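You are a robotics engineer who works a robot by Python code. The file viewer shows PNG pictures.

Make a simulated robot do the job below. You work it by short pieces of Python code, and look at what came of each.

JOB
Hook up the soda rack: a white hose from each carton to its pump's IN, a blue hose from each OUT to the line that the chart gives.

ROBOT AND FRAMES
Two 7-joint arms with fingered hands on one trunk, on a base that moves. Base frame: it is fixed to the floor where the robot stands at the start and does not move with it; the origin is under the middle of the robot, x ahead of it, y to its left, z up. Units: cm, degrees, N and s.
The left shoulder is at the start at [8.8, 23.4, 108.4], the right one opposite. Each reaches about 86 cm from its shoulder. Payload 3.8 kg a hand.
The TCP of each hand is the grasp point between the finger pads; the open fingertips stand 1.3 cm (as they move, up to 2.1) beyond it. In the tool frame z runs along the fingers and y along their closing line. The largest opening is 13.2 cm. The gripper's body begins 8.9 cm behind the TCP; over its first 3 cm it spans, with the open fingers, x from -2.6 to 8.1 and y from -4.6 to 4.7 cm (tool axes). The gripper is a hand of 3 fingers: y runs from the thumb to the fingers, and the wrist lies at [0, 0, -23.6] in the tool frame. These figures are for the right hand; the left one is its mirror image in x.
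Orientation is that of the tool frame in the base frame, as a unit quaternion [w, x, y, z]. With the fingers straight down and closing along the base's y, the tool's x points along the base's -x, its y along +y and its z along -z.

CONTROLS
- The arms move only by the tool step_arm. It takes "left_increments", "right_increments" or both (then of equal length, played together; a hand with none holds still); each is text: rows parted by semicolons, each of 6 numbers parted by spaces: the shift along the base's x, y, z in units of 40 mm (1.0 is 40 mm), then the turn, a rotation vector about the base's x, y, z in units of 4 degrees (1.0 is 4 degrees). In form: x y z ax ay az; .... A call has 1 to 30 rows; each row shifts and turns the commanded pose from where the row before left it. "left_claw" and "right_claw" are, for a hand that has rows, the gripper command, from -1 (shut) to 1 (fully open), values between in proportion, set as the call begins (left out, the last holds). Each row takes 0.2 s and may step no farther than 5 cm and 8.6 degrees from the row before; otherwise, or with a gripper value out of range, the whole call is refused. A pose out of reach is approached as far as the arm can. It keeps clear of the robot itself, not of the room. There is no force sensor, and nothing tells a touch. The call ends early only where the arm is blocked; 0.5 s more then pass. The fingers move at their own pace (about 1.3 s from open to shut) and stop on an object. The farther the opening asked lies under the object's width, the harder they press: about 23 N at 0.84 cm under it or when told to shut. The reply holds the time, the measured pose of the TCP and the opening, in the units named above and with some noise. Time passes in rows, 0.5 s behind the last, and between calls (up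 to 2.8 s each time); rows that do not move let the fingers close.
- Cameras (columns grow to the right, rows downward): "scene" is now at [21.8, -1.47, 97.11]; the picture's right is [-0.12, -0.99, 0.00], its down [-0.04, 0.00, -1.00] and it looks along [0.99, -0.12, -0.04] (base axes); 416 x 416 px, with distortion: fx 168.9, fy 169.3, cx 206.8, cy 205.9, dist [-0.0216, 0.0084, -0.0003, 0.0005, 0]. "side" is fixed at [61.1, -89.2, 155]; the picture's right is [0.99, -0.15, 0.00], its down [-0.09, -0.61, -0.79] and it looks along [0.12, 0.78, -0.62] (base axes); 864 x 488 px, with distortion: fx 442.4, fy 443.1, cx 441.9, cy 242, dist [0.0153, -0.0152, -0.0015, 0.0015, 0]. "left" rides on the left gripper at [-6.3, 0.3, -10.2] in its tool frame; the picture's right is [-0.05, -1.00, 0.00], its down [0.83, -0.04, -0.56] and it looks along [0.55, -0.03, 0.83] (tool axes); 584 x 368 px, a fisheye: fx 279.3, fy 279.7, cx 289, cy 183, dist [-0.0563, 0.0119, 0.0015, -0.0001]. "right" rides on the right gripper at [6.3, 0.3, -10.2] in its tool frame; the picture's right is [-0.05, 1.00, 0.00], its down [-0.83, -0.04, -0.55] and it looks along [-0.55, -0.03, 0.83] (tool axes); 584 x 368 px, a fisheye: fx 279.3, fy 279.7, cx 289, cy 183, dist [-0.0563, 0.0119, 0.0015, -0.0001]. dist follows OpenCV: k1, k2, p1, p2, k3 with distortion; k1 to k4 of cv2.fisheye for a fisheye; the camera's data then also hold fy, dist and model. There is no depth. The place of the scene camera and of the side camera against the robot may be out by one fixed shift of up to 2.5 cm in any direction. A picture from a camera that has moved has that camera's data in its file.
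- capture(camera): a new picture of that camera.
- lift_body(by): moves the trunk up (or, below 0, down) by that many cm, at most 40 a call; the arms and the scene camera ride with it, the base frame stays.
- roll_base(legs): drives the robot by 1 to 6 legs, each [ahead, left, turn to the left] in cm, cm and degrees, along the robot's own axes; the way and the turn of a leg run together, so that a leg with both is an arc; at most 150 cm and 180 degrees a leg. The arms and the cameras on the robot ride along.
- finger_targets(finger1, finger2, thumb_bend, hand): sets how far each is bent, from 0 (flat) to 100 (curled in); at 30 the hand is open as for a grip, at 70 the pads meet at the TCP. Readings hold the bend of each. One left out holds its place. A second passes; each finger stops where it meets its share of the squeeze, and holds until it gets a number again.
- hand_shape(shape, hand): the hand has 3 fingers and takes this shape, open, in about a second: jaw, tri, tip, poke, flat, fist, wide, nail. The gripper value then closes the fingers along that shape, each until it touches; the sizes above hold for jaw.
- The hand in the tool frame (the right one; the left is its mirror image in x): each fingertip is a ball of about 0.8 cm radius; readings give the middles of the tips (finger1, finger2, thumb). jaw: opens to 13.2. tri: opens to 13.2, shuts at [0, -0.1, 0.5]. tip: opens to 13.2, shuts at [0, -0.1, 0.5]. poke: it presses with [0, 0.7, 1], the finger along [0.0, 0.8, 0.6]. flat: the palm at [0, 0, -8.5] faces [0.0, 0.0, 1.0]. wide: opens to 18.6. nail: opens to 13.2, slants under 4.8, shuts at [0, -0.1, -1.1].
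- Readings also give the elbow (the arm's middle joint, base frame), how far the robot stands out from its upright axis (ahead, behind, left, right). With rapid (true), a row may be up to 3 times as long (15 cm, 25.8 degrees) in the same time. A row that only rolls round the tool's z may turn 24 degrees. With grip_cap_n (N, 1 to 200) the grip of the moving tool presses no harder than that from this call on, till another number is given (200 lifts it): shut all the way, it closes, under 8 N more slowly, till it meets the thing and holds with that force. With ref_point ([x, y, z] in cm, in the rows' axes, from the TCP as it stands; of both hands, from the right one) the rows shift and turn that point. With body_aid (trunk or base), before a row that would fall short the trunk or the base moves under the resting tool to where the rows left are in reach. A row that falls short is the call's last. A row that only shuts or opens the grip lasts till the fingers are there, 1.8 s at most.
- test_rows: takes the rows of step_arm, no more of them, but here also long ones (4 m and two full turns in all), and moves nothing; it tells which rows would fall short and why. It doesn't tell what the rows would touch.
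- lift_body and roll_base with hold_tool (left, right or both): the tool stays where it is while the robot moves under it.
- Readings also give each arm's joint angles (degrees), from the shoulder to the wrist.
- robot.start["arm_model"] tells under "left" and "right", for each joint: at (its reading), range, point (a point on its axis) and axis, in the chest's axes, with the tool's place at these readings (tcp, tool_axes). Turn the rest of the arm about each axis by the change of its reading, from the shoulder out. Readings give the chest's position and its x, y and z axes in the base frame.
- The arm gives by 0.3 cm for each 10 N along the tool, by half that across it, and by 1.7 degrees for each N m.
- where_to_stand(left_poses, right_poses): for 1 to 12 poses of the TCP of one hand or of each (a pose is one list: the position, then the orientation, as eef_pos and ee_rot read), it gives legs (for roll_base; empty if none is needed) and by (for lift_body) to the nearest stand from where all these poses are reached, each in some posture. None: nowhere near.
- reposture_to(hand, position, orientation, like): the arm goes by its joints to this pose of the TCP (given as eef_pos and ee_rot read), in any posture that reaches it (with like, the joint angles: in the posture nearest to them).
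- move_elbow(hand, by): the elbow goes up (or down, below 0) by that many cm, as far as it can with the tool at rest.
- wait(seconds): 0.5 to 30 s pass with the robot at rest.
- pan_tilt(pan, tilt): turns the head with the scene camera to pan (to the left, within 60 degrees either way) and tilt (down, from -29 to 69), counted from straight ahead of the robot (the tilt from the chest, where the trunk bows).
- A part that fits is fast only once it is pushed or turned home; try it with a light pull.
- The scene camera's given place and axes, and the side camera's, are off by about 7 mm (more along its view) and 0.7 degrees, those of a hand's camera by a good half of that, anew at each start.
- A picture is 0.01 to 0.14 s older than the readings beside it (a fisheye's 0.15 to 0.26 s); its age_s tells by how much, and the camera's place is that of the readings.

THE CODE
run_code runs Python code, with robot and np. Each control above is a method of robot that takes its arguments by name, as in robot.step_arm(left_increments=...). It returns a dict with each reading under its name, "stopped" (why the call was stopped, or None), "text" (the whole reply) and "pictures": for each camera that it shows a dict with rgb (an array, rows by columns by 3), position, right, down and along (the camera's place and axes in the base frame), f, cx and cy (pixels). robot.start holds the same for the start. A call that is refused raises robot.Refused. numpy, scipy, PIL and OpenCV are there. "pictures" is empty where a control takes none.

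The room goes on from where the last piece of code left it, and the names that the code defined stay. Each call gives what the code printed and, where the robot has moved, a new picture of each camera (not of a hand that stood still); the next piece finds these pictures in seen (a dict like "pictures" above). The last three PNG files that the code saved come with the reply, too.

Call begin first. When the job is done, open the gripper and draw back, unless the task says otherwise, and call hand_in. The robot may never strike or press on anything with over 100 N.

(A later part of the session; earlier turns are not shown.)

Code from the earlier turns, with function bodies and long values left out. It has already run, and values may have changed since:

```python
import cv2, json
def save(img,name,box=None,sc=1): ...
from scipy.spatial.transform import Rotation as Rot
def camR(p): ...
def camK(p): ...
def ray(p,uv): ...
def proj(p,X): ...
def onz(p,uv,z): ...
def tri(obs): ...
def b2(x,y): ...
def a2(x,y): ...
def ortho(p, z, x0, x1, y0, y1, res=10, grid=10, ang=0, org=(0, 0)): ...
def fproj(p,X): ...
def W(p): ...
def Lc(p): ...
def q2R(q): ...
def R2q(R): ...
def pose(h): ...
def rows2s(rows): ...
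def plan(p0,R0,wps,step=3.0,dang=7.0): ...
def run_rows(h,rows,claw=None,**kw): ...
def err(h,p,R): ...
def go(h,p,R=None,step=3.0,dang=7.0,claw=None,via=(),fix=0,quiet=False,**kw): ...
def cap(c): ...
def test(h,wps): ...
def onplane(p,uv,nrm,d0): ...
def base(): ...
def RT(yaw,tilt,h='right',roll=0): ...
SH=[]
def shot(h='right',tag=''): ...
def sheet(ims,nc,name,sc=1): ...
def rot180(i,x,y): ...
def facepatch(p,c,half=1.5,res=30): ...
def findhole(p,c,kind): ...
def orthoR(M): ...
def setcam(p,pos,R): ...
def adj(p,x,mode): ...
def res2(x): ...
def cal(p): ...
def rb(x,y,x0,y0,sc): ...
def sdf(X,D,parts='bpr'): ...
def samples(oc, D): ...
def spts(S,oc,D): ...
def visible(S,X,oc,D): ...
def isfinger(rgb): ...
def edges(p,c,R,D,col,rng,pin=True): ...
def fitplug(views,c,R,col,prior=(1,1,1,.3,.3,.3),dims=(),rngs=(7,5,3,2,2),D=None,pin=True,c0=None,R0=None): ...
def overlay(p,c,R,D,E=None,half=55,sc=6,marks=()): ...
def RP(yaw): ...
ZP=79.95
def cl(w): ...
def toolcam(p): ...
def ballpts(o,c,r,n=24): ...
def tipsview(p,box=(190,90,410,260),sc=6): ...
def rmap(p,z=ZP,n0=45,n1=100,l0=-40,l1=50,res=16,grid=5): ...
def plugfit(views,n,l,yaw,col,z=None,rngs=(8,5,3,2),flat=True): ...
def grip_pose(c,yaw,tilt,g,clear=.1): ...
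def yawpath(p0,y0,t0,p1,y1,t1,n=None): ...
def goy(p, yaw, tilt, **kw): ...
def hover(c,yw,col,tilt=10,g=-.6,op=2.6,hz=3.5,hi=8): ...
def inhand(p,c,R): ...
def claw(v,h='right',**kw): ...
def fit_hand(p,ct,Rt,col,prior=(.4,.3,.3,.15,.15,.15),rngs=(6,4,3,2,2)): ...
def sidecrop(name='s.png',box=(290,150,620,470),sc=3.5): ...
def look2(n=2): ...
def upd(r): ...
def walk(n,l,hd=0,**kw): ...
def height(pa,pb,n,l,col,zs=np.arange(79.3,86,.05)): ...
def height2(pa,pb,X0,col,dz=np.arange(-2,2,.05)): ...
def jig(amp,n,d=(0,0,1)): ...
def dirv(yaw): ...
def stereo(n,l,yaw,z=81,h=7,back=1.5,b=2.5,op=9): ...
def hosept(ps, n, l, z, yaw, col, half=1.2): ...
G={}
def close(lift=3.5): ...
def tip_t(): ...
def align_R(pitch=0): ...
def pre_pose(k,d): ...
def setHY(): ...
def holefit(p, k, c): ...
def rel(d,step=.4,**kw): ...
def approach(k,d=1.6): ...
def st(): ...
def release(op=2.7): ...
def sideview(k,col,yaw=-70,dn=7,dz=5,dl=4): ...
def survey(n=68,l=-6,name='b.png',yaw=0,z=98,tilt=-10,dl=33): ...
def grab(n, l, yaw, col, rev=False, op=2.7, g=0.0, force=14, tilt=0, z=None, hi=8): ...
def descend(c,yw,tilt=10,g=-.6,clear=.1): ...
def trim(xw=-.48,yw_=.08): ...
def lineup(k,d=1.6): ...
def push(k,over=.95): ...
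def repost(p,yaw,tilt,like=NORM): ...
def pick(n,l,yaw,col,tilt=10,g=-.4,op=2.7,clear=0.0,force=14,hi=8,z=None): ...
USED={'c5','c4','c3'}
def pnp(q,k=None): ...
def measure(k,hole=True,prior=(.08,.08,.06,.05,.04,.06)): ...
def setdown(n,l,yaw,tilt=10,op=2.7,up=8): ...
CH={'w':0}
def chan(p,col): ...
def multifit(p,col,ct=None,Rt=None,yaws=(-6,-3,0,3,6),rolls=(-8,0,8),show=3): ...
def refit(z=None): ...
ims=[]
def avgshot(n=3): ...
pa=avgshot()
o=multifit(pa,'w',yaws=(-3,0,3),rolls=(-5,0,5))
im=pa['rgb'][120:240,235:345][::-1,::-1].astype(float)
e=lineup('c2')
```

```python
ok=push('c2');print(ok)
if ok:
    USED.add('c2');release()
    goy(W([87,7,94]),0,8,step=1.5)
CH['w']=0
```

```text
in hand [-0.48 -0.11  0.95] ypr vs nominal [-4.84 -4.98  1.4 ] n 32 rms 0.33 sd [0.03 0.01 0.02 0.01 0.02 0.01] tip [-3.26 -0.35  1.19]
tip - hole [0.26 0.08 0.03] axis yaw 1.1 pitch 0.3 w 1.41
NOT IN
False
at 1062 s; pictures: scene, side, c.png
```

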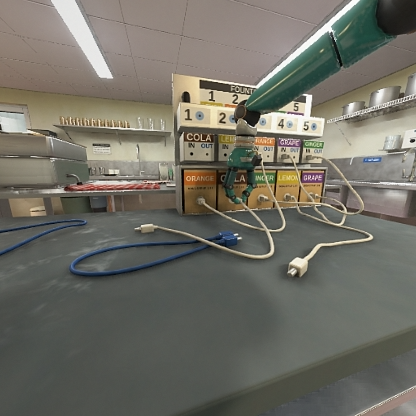

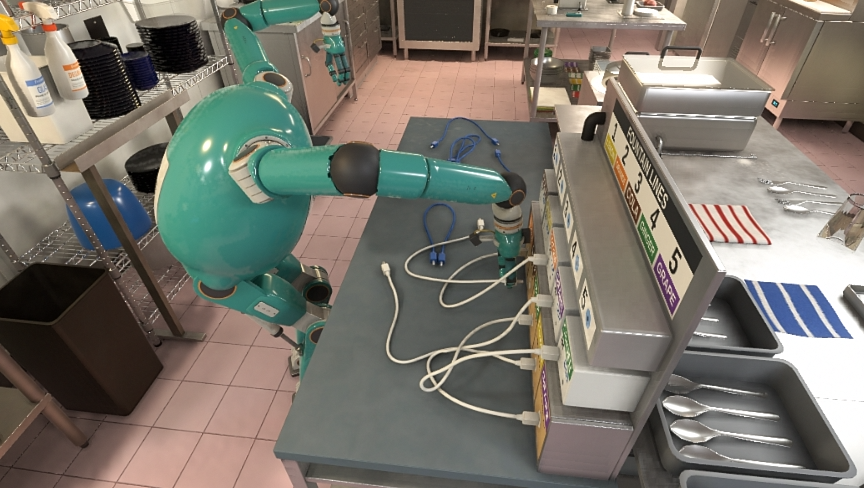

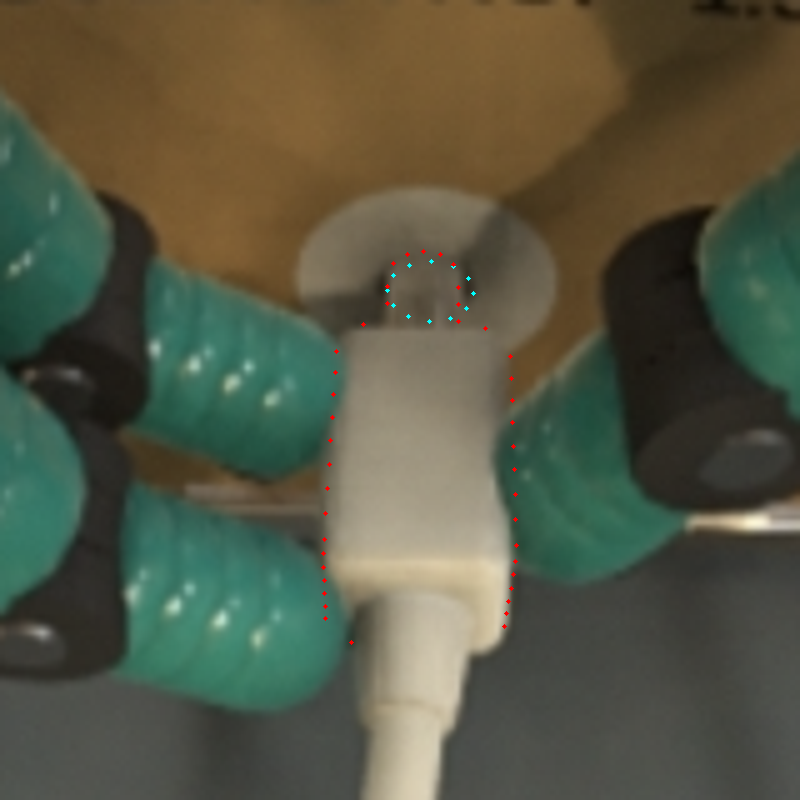

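```python
CH['w']=2
o=refit(.70)
tq=toolcam(SH[-1]);v=G['ct']-tq['position'];G['ct']=G['ct']+v*(.72-G['ct'][2])/v[2]
G['Rt']=G['Rt']@Rot.from_euler('y',-1.5,degrees=True).as_matrix()
e,ax=measure('c2',prior=(.03,.03,.01,.02,.01,.02))
rel([(-1.4-e[0]),-e[1],-e[2]])
e,ax=measure('c2',prior=(.03,.03,.01,.02,.01,.02));G['e']=e
save(G['im'],'b.png');st()
```

```text
in hand [-0.36 -0.11  0.72] ypr vs nominal [-6.8  -5.22  1.37] n 27 rms 0.33 sd [0.04 0.01 0.04 0.02 0.02 0.01] tip [-3.13 -0.44  0.95]
in hand [-0.35 -0.11  0.72] ypr vs nominal [-7.05 -6.64  1.53] n 26 rms 0.33 sd [0.02 0.01 0.01 0.02 0.01 0.01] tip [-3.12 -0.45  0.88]
pnp ['c2'] shift [-0.01 -0.01 -0.01] res 0.00
tip - hole [-1.59 -0.04  0.37] axis yaw -1.2 pitch 2.6 w 1.41
in hand [-0.34 -0.1   0.72] ypr vs nominal [-6.84 -6.58  1.43] n 29 rms 0.28 sd [0.02 0.01 0.01 0.01 0.01 0.01] tip [-3.12 -0.43  0.89]
pnp ['c2'] shift [-0.04 -0.01 -0.05] res 0.01
tip - hole [-1.46  0.02  0.05] axis yaw -0.9 pitch 2.5 w 1.41
tcp [89.98  5.45 84.52] tilt 5.73 cam [82.73  4.96 94.02] w 1.41
at 1064 s; pictures: scene, right, side, b.png
```

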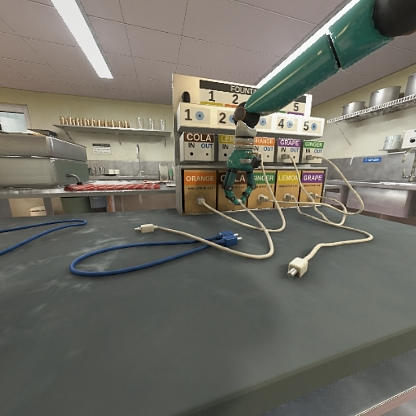

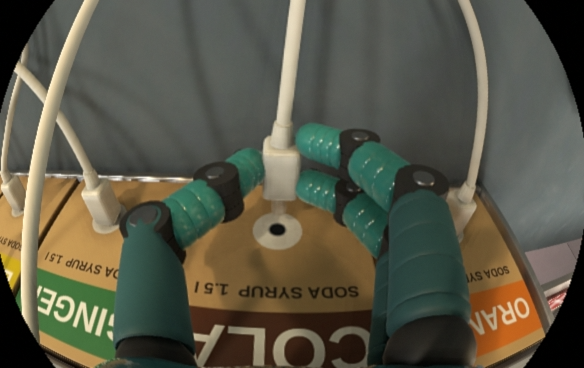

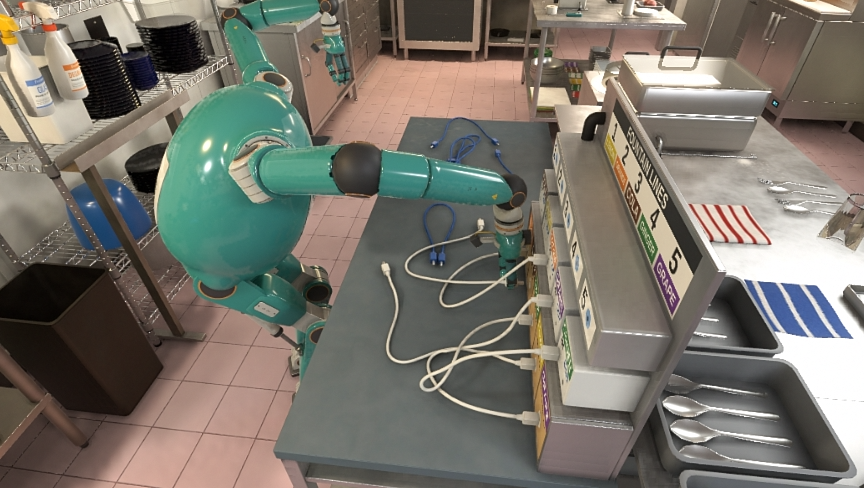

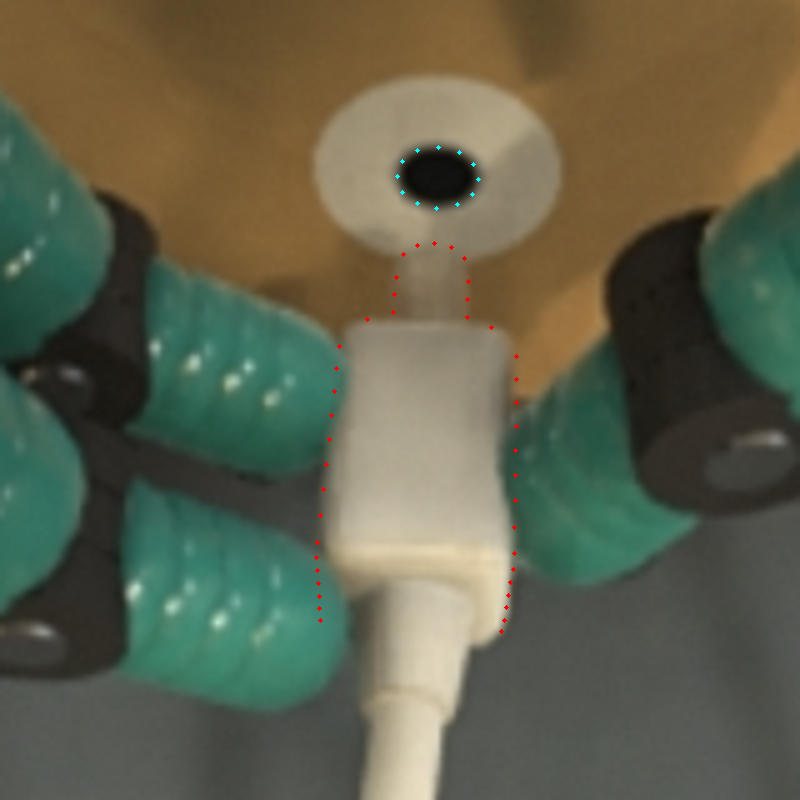

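```python
G['e']=np.array([-1.46,0.02,-0.02])
ok=push('c2');print(ok)
if ok:
    USED.add('c2');release()
    goy(W([87,7,94]),0,8,step=1.5)
CH['w']=0
```

```text
in hand [-0.34 -0.11  0.73] ypr vs nominal [-7.77 -6.51  2.19] n 25 rms 0.38 sd [0.03 0.01 0.02 0.02 0.02 0.01] tip [-3.11 -0.48  0.89]
tip - hole [ 0.79 -0.05  0.11] axis yaw -1.9 pitch 2.3 w 1.41
tcp [92.99  5.3  84.56] tilt 4.93 cam [85.96  4.84 94.19] w 1.43
in hand [-0.41 -0.08  0.73] ypr vs nominal [-5.28 -6.56  0.92] n 25 rms 0.33 sd [0.06 0.01 0.02 0.02 0.02 0.01] tip [-3.19 -0.34  0.9 ]
tip - hole [1.7  0.02 0.15] axis yaw 0.6 pitch 1.8 w 1.43
tcp [92.74  5.36 84.38] tilt 6.19 cam [85.5   4.84 94.04] w 1.42
in hand [-0.34 -0.06  0.73] ypr vs nominal [-5.52 -6.38  1.02] n 23 rms 0.31 sd [0.03 0.01 0.02 0.01 0.02 0.01] tip [-3.12 -0.33  0.91]
tip - hole [1.42 0.02 0.18] axis yaw 0.4 pitch 2.7 w 1.42
tcp [93.01  5.29 84.54] tilt 5.39 cam [85.71  4.86 94.22] w 1.42
depth in / home / pulled 0.79 1.7 1.42
True
go right rackpos [86.98  7.12 93.98] err [-0.01 -0.13  0.02] [-0.37 -0.2   0.14] w 2.72 j [-22.5, 123.1, 47.2, 85.8, 110.7, -77.9, -50.0]
at 1080 s; pictures: scene, right, side, c.png
```

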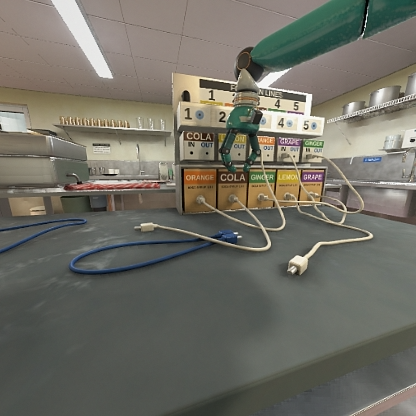

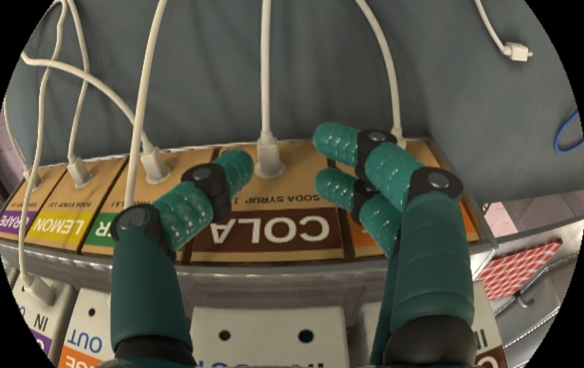

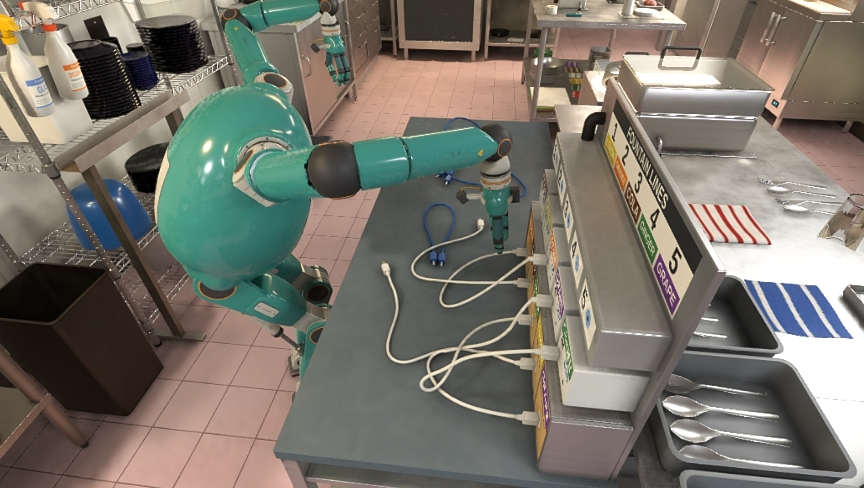

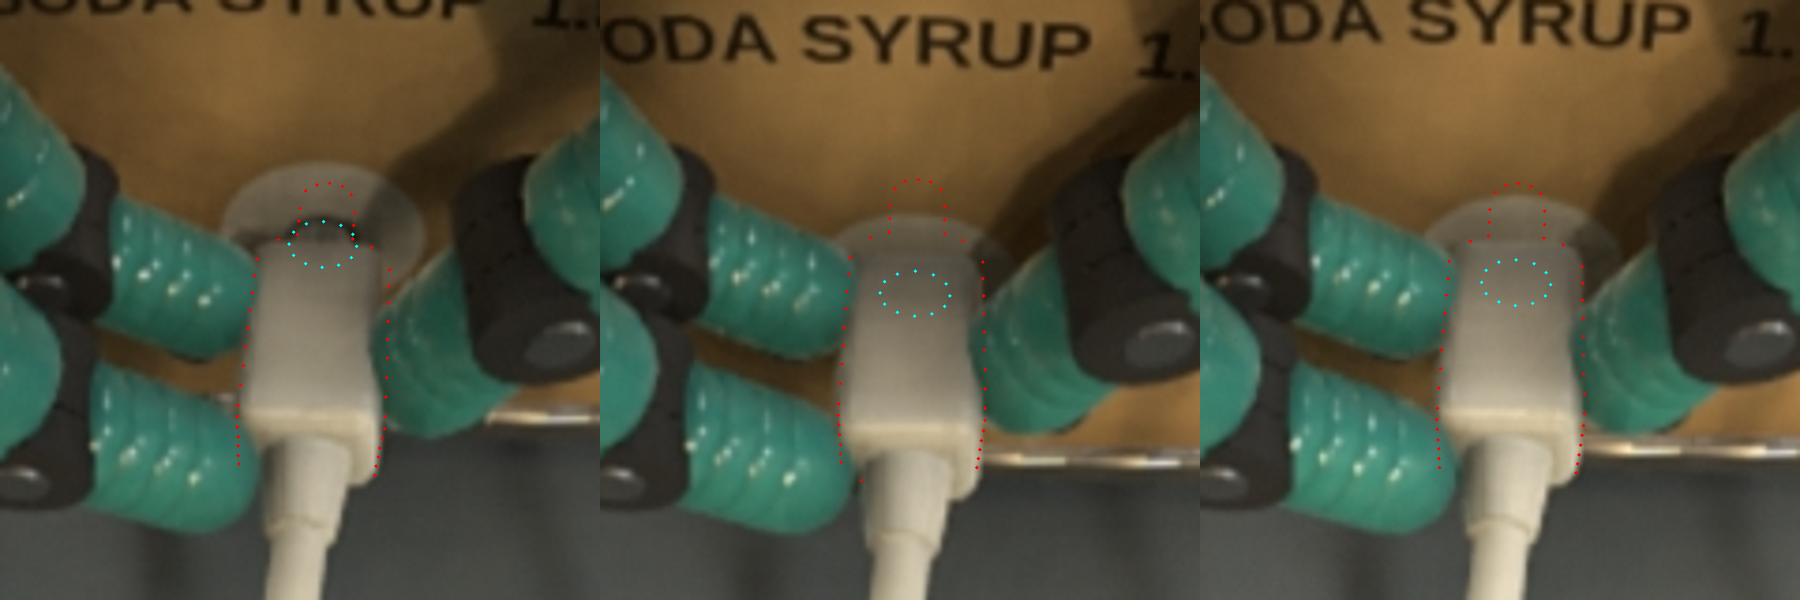

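```python
goy(W([86,11,95]),-20,10,step=1.5,quiet=True)
o=sideview('c2','w',yaw=-55,dn=8,dz=7,dl=6);save(o,'a.png')
goy(W([84,14,100]),-20,10,quiet=True)
walk(20,44,25,hold_tool='right')
goy(W([79,31,94]),20,0,quiet=True,claw=cl(10));p=cal(shot())
save(rmap(p,n0=66,n1=96,l0=12,l1=50,res=30),'b.png')
```

```text
seat c2 gap -0.10 [-1.28  0.01 -0.01] [-0.02  0.56  8.19] n 23 rms 0.34
base (array([20.29, 43.95]), 24.799999999999997) hand [83.97 14.48 99.99]
at 1091 s; pictures: scene, right, left, side, a.png, b.png
```

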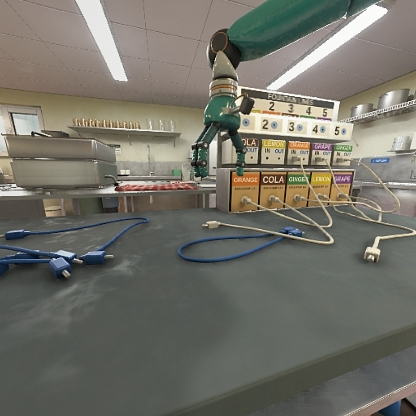

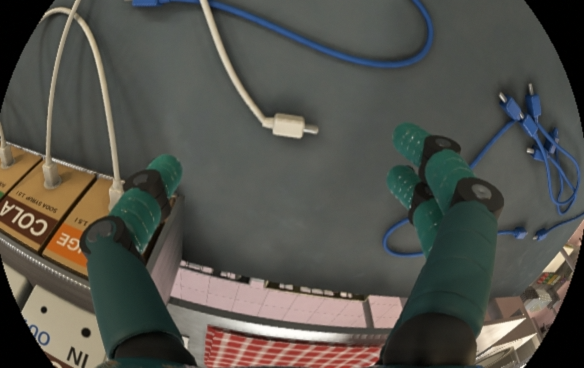

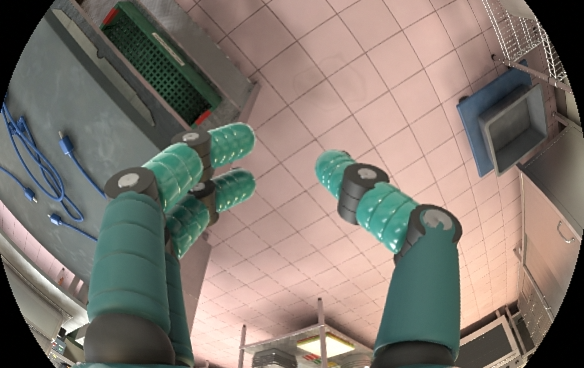

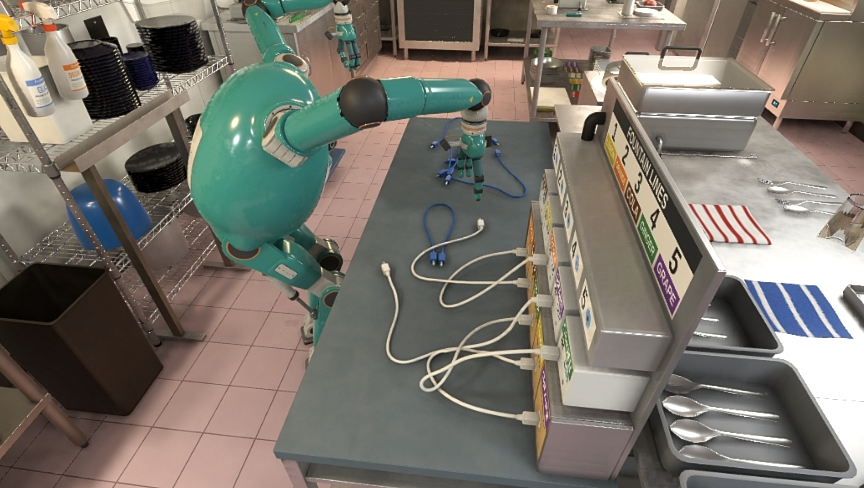

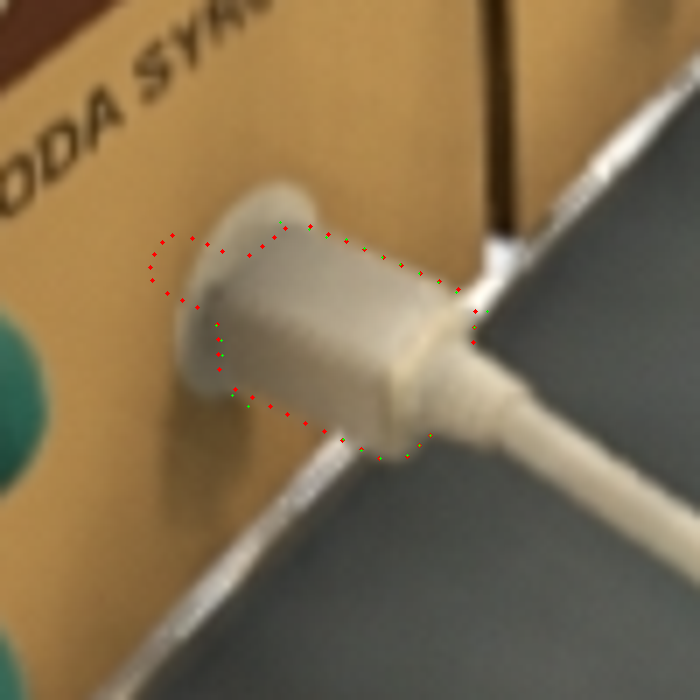

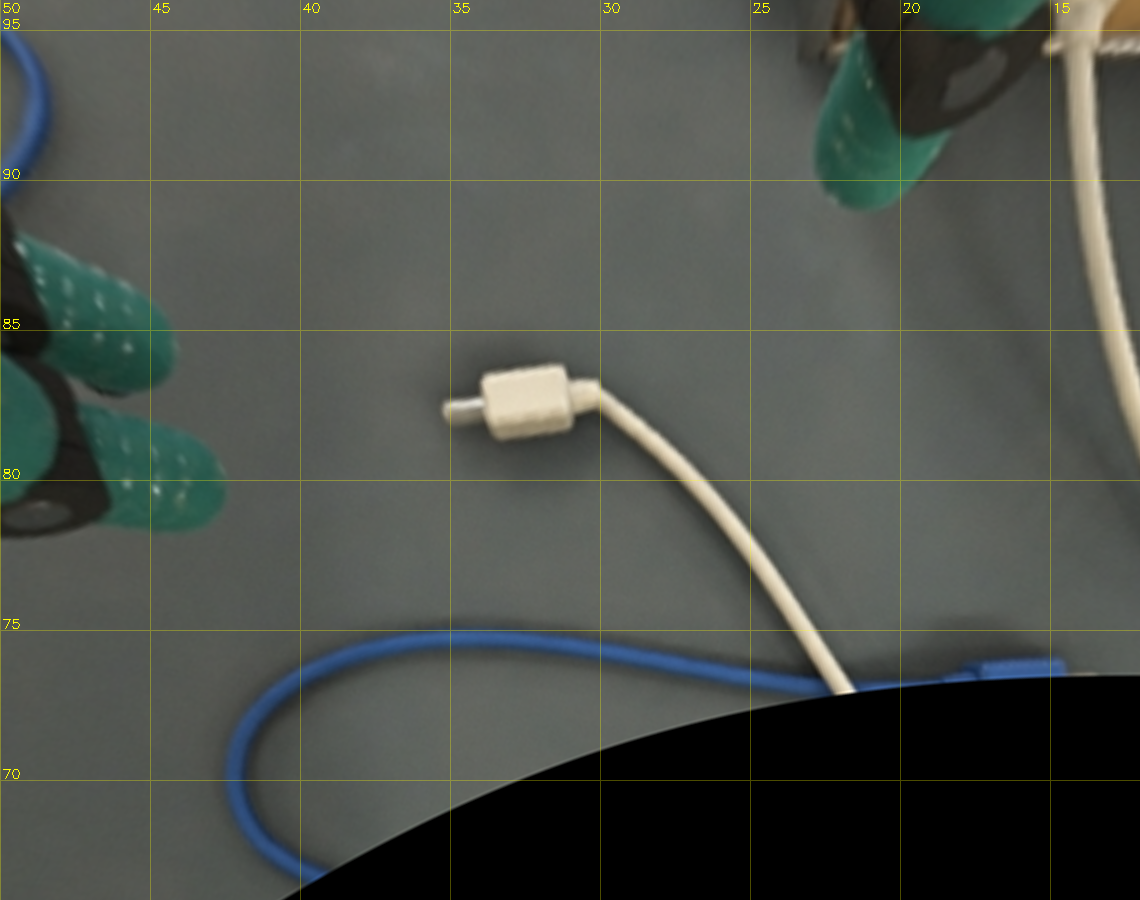

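```python
def fit_hand(p,ct,Rt,col,prior=(.4,.3,.3,.15,.15,.15),rngs=(6,4,3,2,2)):
    q=toolcam(p);prior=list(prior)
    if G.get('z0') is not None:
        v=ct-q['position'];ct=ct+v*(G['z0']-ct[2])/v[2];prior[2]=min(prior[2],.025)
    c,R,D,I=fitplug([q],ct,Rt,col,prior=prior,rngs=rngs)
    e=Rot.from_matrix((RT(0,10).T@RP(0)).T@R).as_euler('ZYX',True)
    print('in hand',c,'ypr',e,'n',I['n'],'rms %.2f'%I['rms'],'tip',c+R[:,0]*(D['L']/2+D['lp']))
    return c,R,overlay(q,c,R,D,I['E'][0],60,5)
def pick(n,l,yaw,col,tilt=12,g=-.35,op=2.6,clear=-0.03,force=14,hi=8,z=None):
    G['z0']=None
    c=W([n,l,ZP if z is None else z])
    c,yw,ov,p=hover(c,yaw,col,tilt,g,op,hi=hi)
    p=descend(c,yw,tilt,g,clear)
    ct,Rt=inhand(p,c,RP(yw));print('expected',ct)
    c1,R1,o0=fit_hand(p,ct,Rt,col,prior=(.25,.3,.12,.05,.05,.15))
    G['z0']=.7*ct[2]+.3*c1[2]
    ct,Rt,o0=fit_hand(p,c1,R1,col,prior=(.25,.3,.12,.05,.05,.15))
    G.update(ct=ct,Rt=Rt,col=col,ov=[cv2.resize(ov[0],(600,600)),o0],force=force)
    trim(-.36)
def trim(xw=-.36,yw_=.08):
    tp,tR=pose('right');d=tR@np.array([G['ct'][0]-xw,G['ct'][1]-yw_,0]);d[2]=0
    if np.linalg.norm(d)>.1:
        run_rows('right',[np.r_[d/4,0,0,0]]);p=shot()
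        if G.get('z0') is not None: G['z0']-=(tR.T@d)[2]
        G['ct'],G['Rt'],o=fit_hand(p,G['ct']-tR.T@d,G['Rt'],G['col'],prior=(.15,.2,.05,.04,.03,.1));G['ov'][-1]=o
def refit():
    p=shot();G['ct'],G['Rt'],o=fit_hand(p,G['ct'],G['Rt'],G['col'],prior=(.2,.15,.04,.1,.08,.12),rngs=(6,4,3,2,2));return o
print(robot.start['arm_model']['right']['joints'][6] if 'joints' in robot.start['arm_model']['right'] else '')
pick(82.6,32.5,97,'w',tilt=13)
sheet(G['ov'],2,'a.png')
```

```text
go right rackpos [82.86 30.48 84.47] err [ 0.1   0.05 -0.14] [-0.29 -0.27 -0.14] w 2.61 j [-40.4, 129.4, 47.6, 86.8, 129.3, -59.3, -152.7]
plug [82.63 32.17 79.97] [97.77  1.08 -0.4 ] n 42 rms 0.21
down: err [ 0.1   0.01 -0.05]
expected [-0.23 -0.1   1.  ]
in hand [-0.42  0.04  0.94] ypr [0.27 4.35 1.43] n 41 rms 0.26 tip [-3.13  0.05  1.63]
in hand [-0.45  0.04  0.98] ypr [0.39 4.26 1.76] n 41 rms 0.27 tip [-3.16  0.06  1.67]
at 1099 s; pictures: scene, right, side, a.png
```

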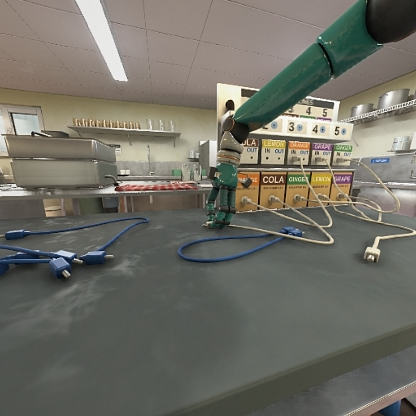

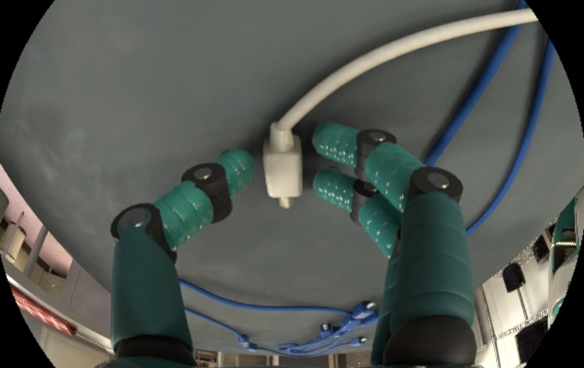

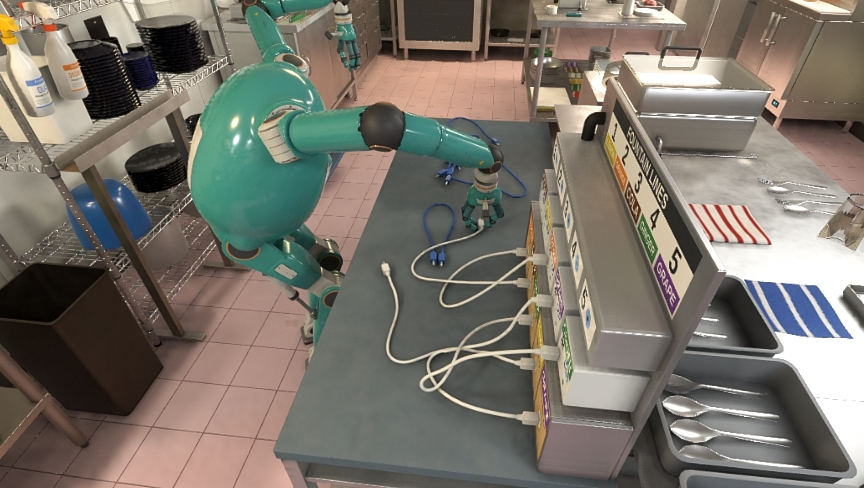

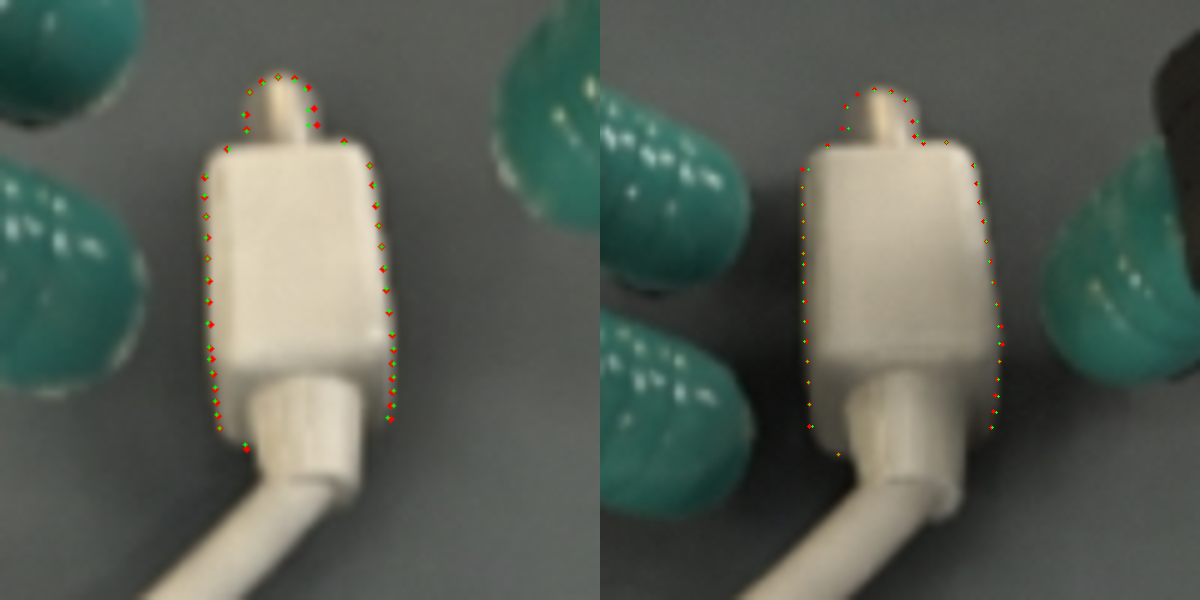

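```python
def zest(n=5,zc=ZP):
    zs=[]
    for i in range(n):
        upd(robot.wait(seconds=.5));tp,tR=pose('right')
        zs.append((zc-tp[2]-tR[2,0]*G['ct'][0]-tR[2,1]*G['ct'][1])/tR[2,2])
    print('z in hand',np.round(zs,2),np.mean(zs).round(2));return float(np.mean(zs))
G['z0']=zest()
if G['z0']>.9:
    rel([0,0,-(G['z0']-.82)]);G['z0']=zest()
close(4)
goy(W([82,29,92]),60,13,step=2,quiet=True)
goy(W([82,22,99.5]),10,13,step=2,quiet=True)
goy(W([86,19,99.6]),0,13,step=2)
o=refit();save(o,'b.png')
```

```text
z in hand [0.94 0.94 0.97 0.95 0.91] 0.94
z in hand [0.94 0.9  0.9  0.93 0.95] 0.93
w 1.29
in hand [-0.5   0.09  0.95] ypr [-4.38  4.55  0.82] n 29 rms 0.30 tip [-3.2  -0.12  1.65]
w 1.19
in hand [-0.49  0.07  0.93] ypr [-2.99  5.67  0.3 ] n 24 rms 0.28 tip [-3.18 -0.07  1.69]
go right rackpos [86.2  18.72 99.52] err [-0.12  0.32  0.08] [-0.15  0.22  0.08] w 1.21 j [-10.1, 114.4, 44.9, 88.6, 103.0, -85.1, -51.8]
in hand [-0.47  0.02  0.92] ypr [-4.92  3.17  4.4 ] n 31 rms 0.30 tip [-3.19 -0.22  1.56]
at 1113 s; pictures: scene, right, side, a.png, b.png
```

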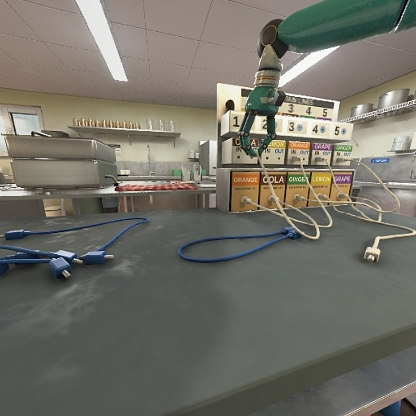

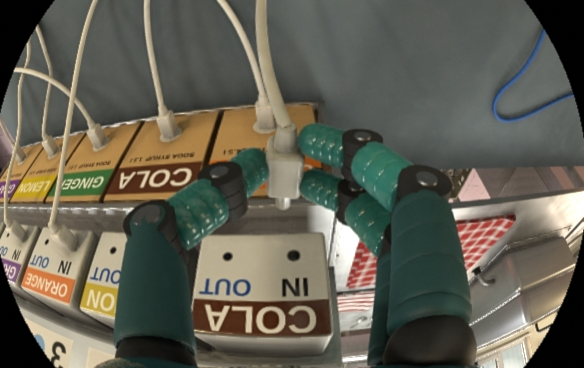

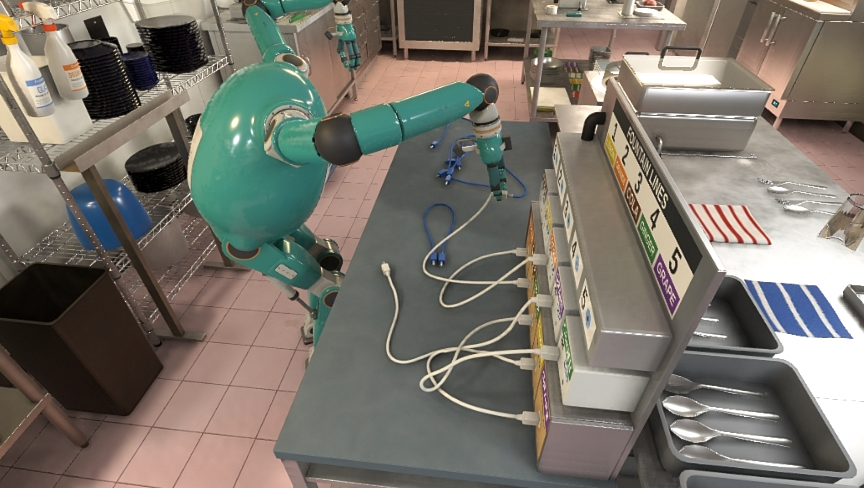

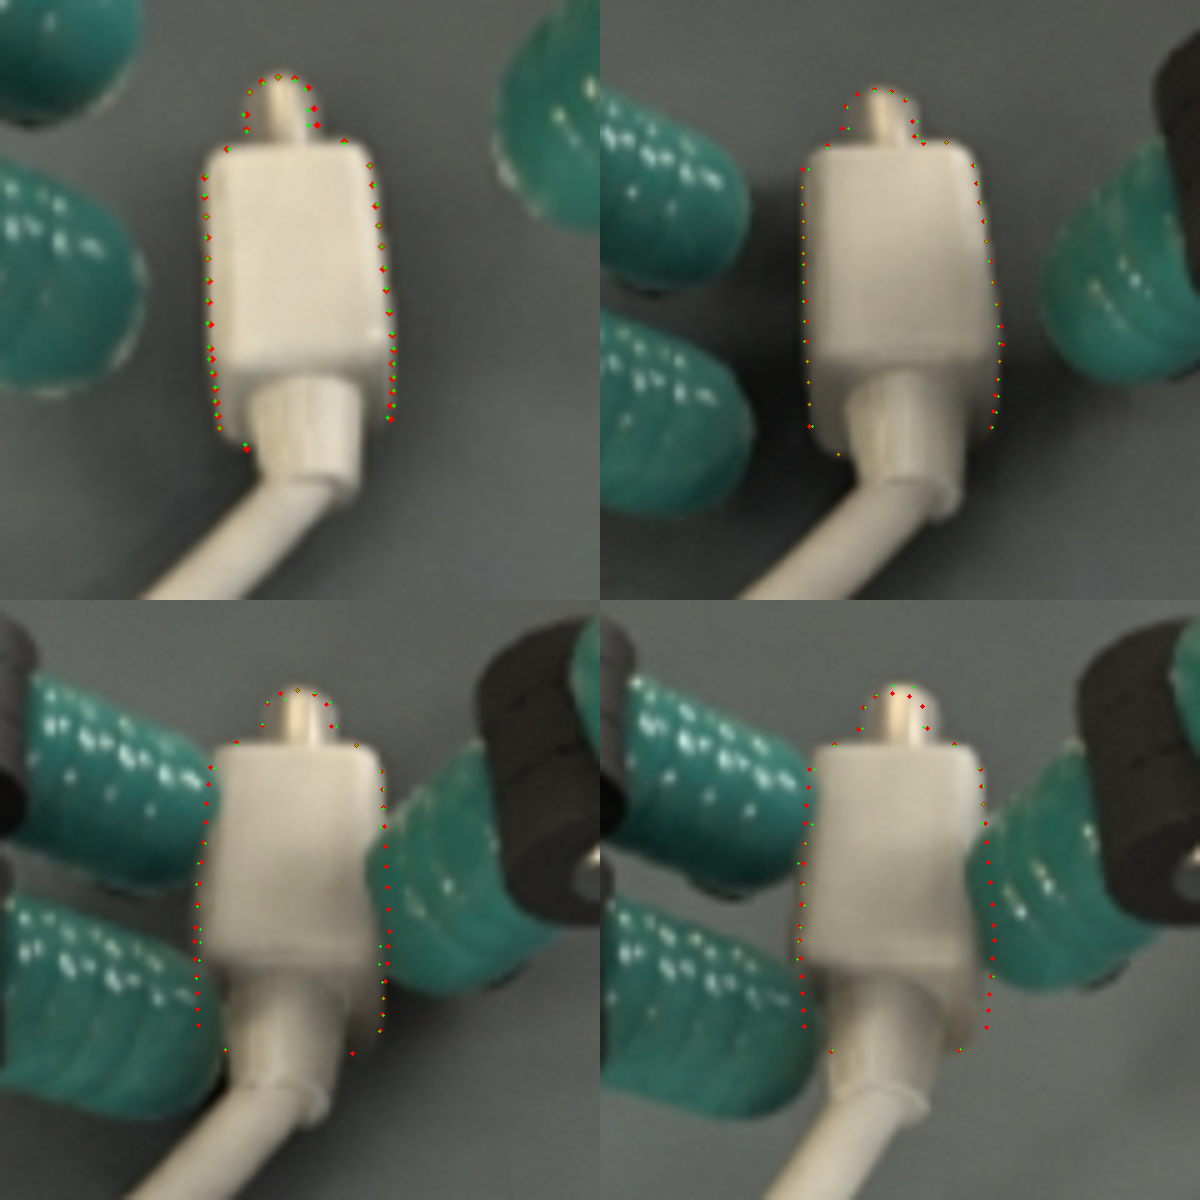

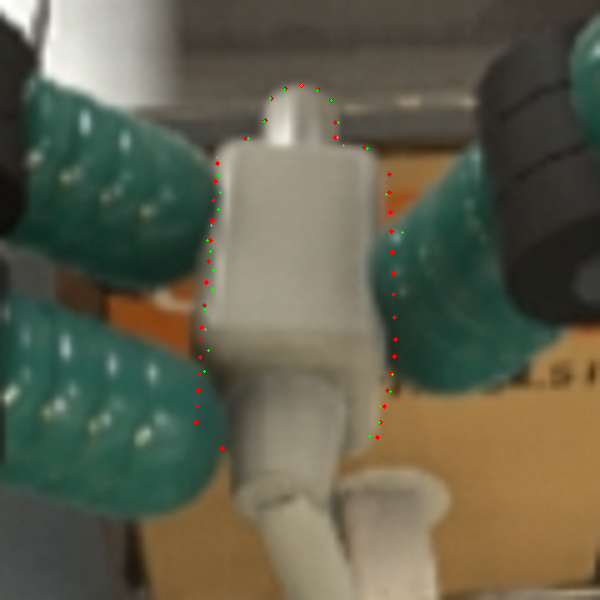

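```python
CH['w']=2
o=multifit(avgshot(2),'w',yaws=(-3,0,3),rolls=(-5,0));save(o,'a.png')
e=lineup('i1');print(e);save(G['im'],'b.png')
```

```text
score 16.3 [-0.52  0.03  1.  ] [-5.52  2.98  3.33] n 31 tip [-3.24 -0.24  1.62]
score 16.1 [-0.51  0.03  0.98] [-5.52  3.05  3.21] n 31 tip [-3.23 -0.24  1.61]
score 15.5 [-0.51  0.03  0.99] [-5.42  3.01  3.62] n 31 tip [-3.23 -0.23  1.61]
in hand [-0.47  0.04  0.93] ypr [-5.87  2.94  1.72] n 28 rms 0.28 tip [-3.19 -0.24  1.55]
go right rackpos [90.73 18.91 99.32] err [ 0.15 -0.08 -0.11] [ 0.21 -0.16  0.09] w 1.08 j [-22.2, 123.3, 48.3, 73.8, 110.6, -79.5, -66.5]
in hand [-0.46  0.07  0.93] ypr [-5.71  2.8   1.5 ] n 24 rms 0.31 tip [-3.18 -0.21  1.55]
pnp ['i2', 'o2', 'i1'] shift [-0.06 -0.07 -0.07] res 0.01
tip - hole [-1.76  0.05  0.06] axis yaw 0.1 pitch 0.2 w 1.08
in hand [-0.47  0.08  0.92] ypr [-5.75  2.69  1.05] n 24 rms 0.33 tip [-3.19 -0.2   1.54]
pnp ['i2', 'o2', 'i1'] shift [-0.08  0.15  0.04] res 0.03
tip - hole [-1.45 -0.    0.07] axis yaw 0.1 pitch 0.3 w 1.08
in hand [-0.48  0.08  0.92] ypr [-5.54  2.57  0.63] n 26 rms 0.31 tip [-3.2  -0.19  1.53]
pnp ['i2', 'o2', 'i1'] shift [-0.08 -0.    0.  ] res 0.04
tip - hole [-1.33 -0.01 -0.03] axis yaw 0.3 pitch 0.4 w 1.08
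[-1.33 -0.01 -0.03]
at 1119 s; pictures: scene, right, side, a.png, b.png
```

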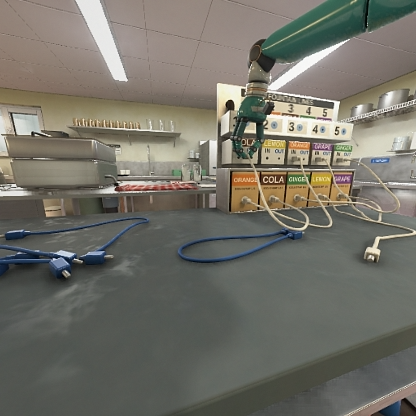

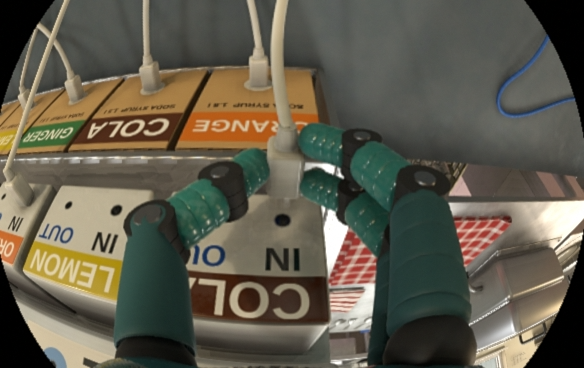

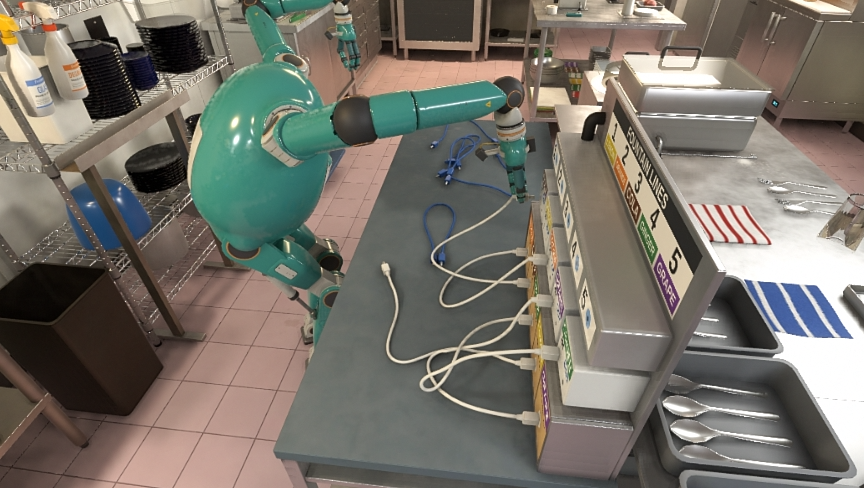

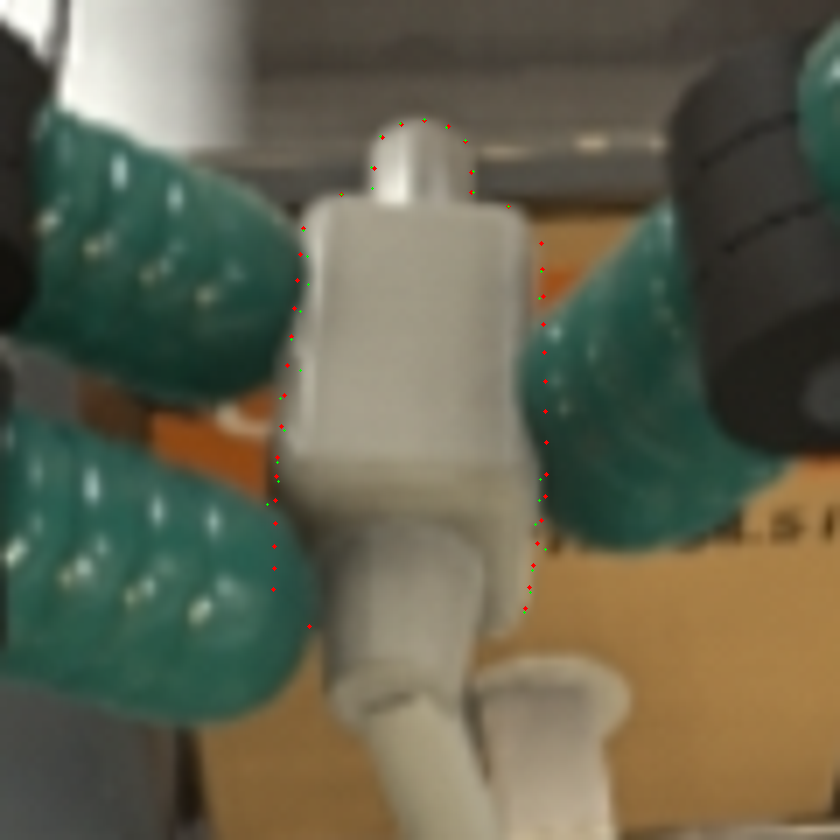

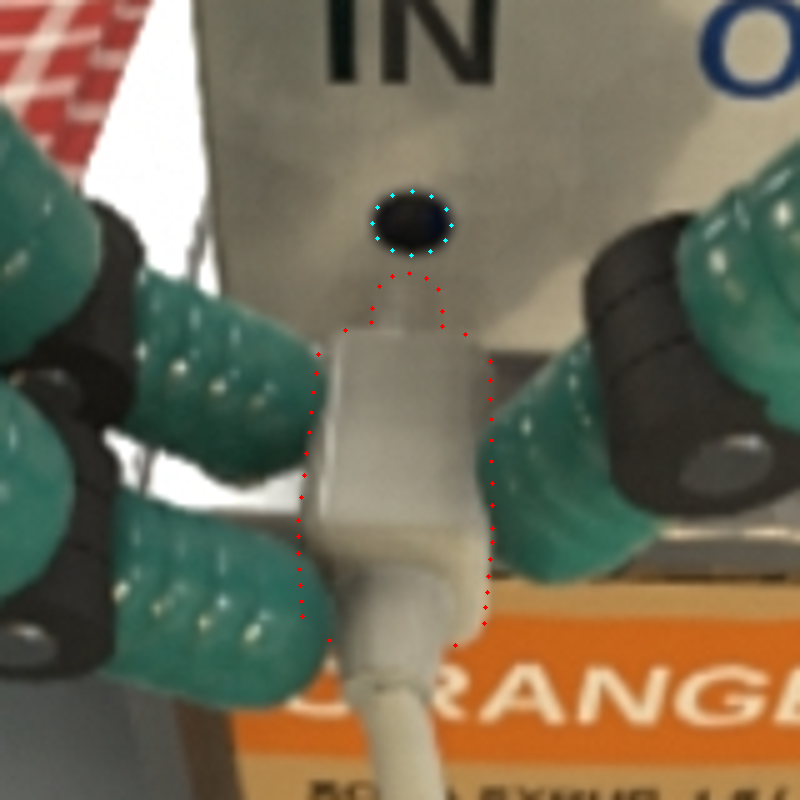

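```python
ok=push('i1');print(ok)
if ok:
    USED.add('i1');release();CH['w']=0
    o=sideview('i1','w',yaw=-60,dn=8,dz=6,dl=6);save(o,'a.png')
```

```text
in hand [-0.46  0.12  0.92] ypr [-6.19  2.89 -0.09] n 23 rms 0.25 tip [-3.18 -0.18  1.55]
pnp ['i2', 'o2'] shift [-0.04 -0.04  0.04] res 0.03
tip - hole [0.71 0.09 0.02] axis yaw -0.3 pitch -0.2 w 1.2
tcp [94.16 18.9  99.26] tilt 12.12 cam [ 85.79  18.41 107.92] w 1.18
in hand [-0.4   0.11  0.91] ypr [-6.88  2.85 -0.54] n 24 rms 0.23 tip [-3.11 -0.22  1.53]
pnp ['i2', 'o2'] shift [-0.03 -0.05  0.02] res 0.01
tip - hole [ 1.47 -0.02 -0.01] axis yaw -0.8 pitch -0.7 w 1.2
tcp [93.75 18.88 99.15] tilt 13.25 cam [ 85.29  18.41 107.79] w 1.16
in hand [-0.63  0.09  0.97] ypr [-8.28  2.53 -1.01] n 27 rms 0.25 tip [-3.33 -0.31  1.57]
pnp ['i2', 'o2'] shift [-0.05 -0.01 -0.07] res 0.04
tip - hole [ 1.36 -0.04  0.01] axis yaw -2.4 pitch 0.7 w 1.16
tcp [93.87 18.84 99.27] tilt 12.23 cam [ 85.69  18.34 107.95] w 1.27
depth in / home / pulled 0.71 1.47 1.36
True
seat i1 gap -0.08 [-1.3   0.04 -0.04] [-2.69  0.15 -2.18] n 24 rms 0.24
at 1137 s; pictures: scene, right, side, c.png, a.png
```

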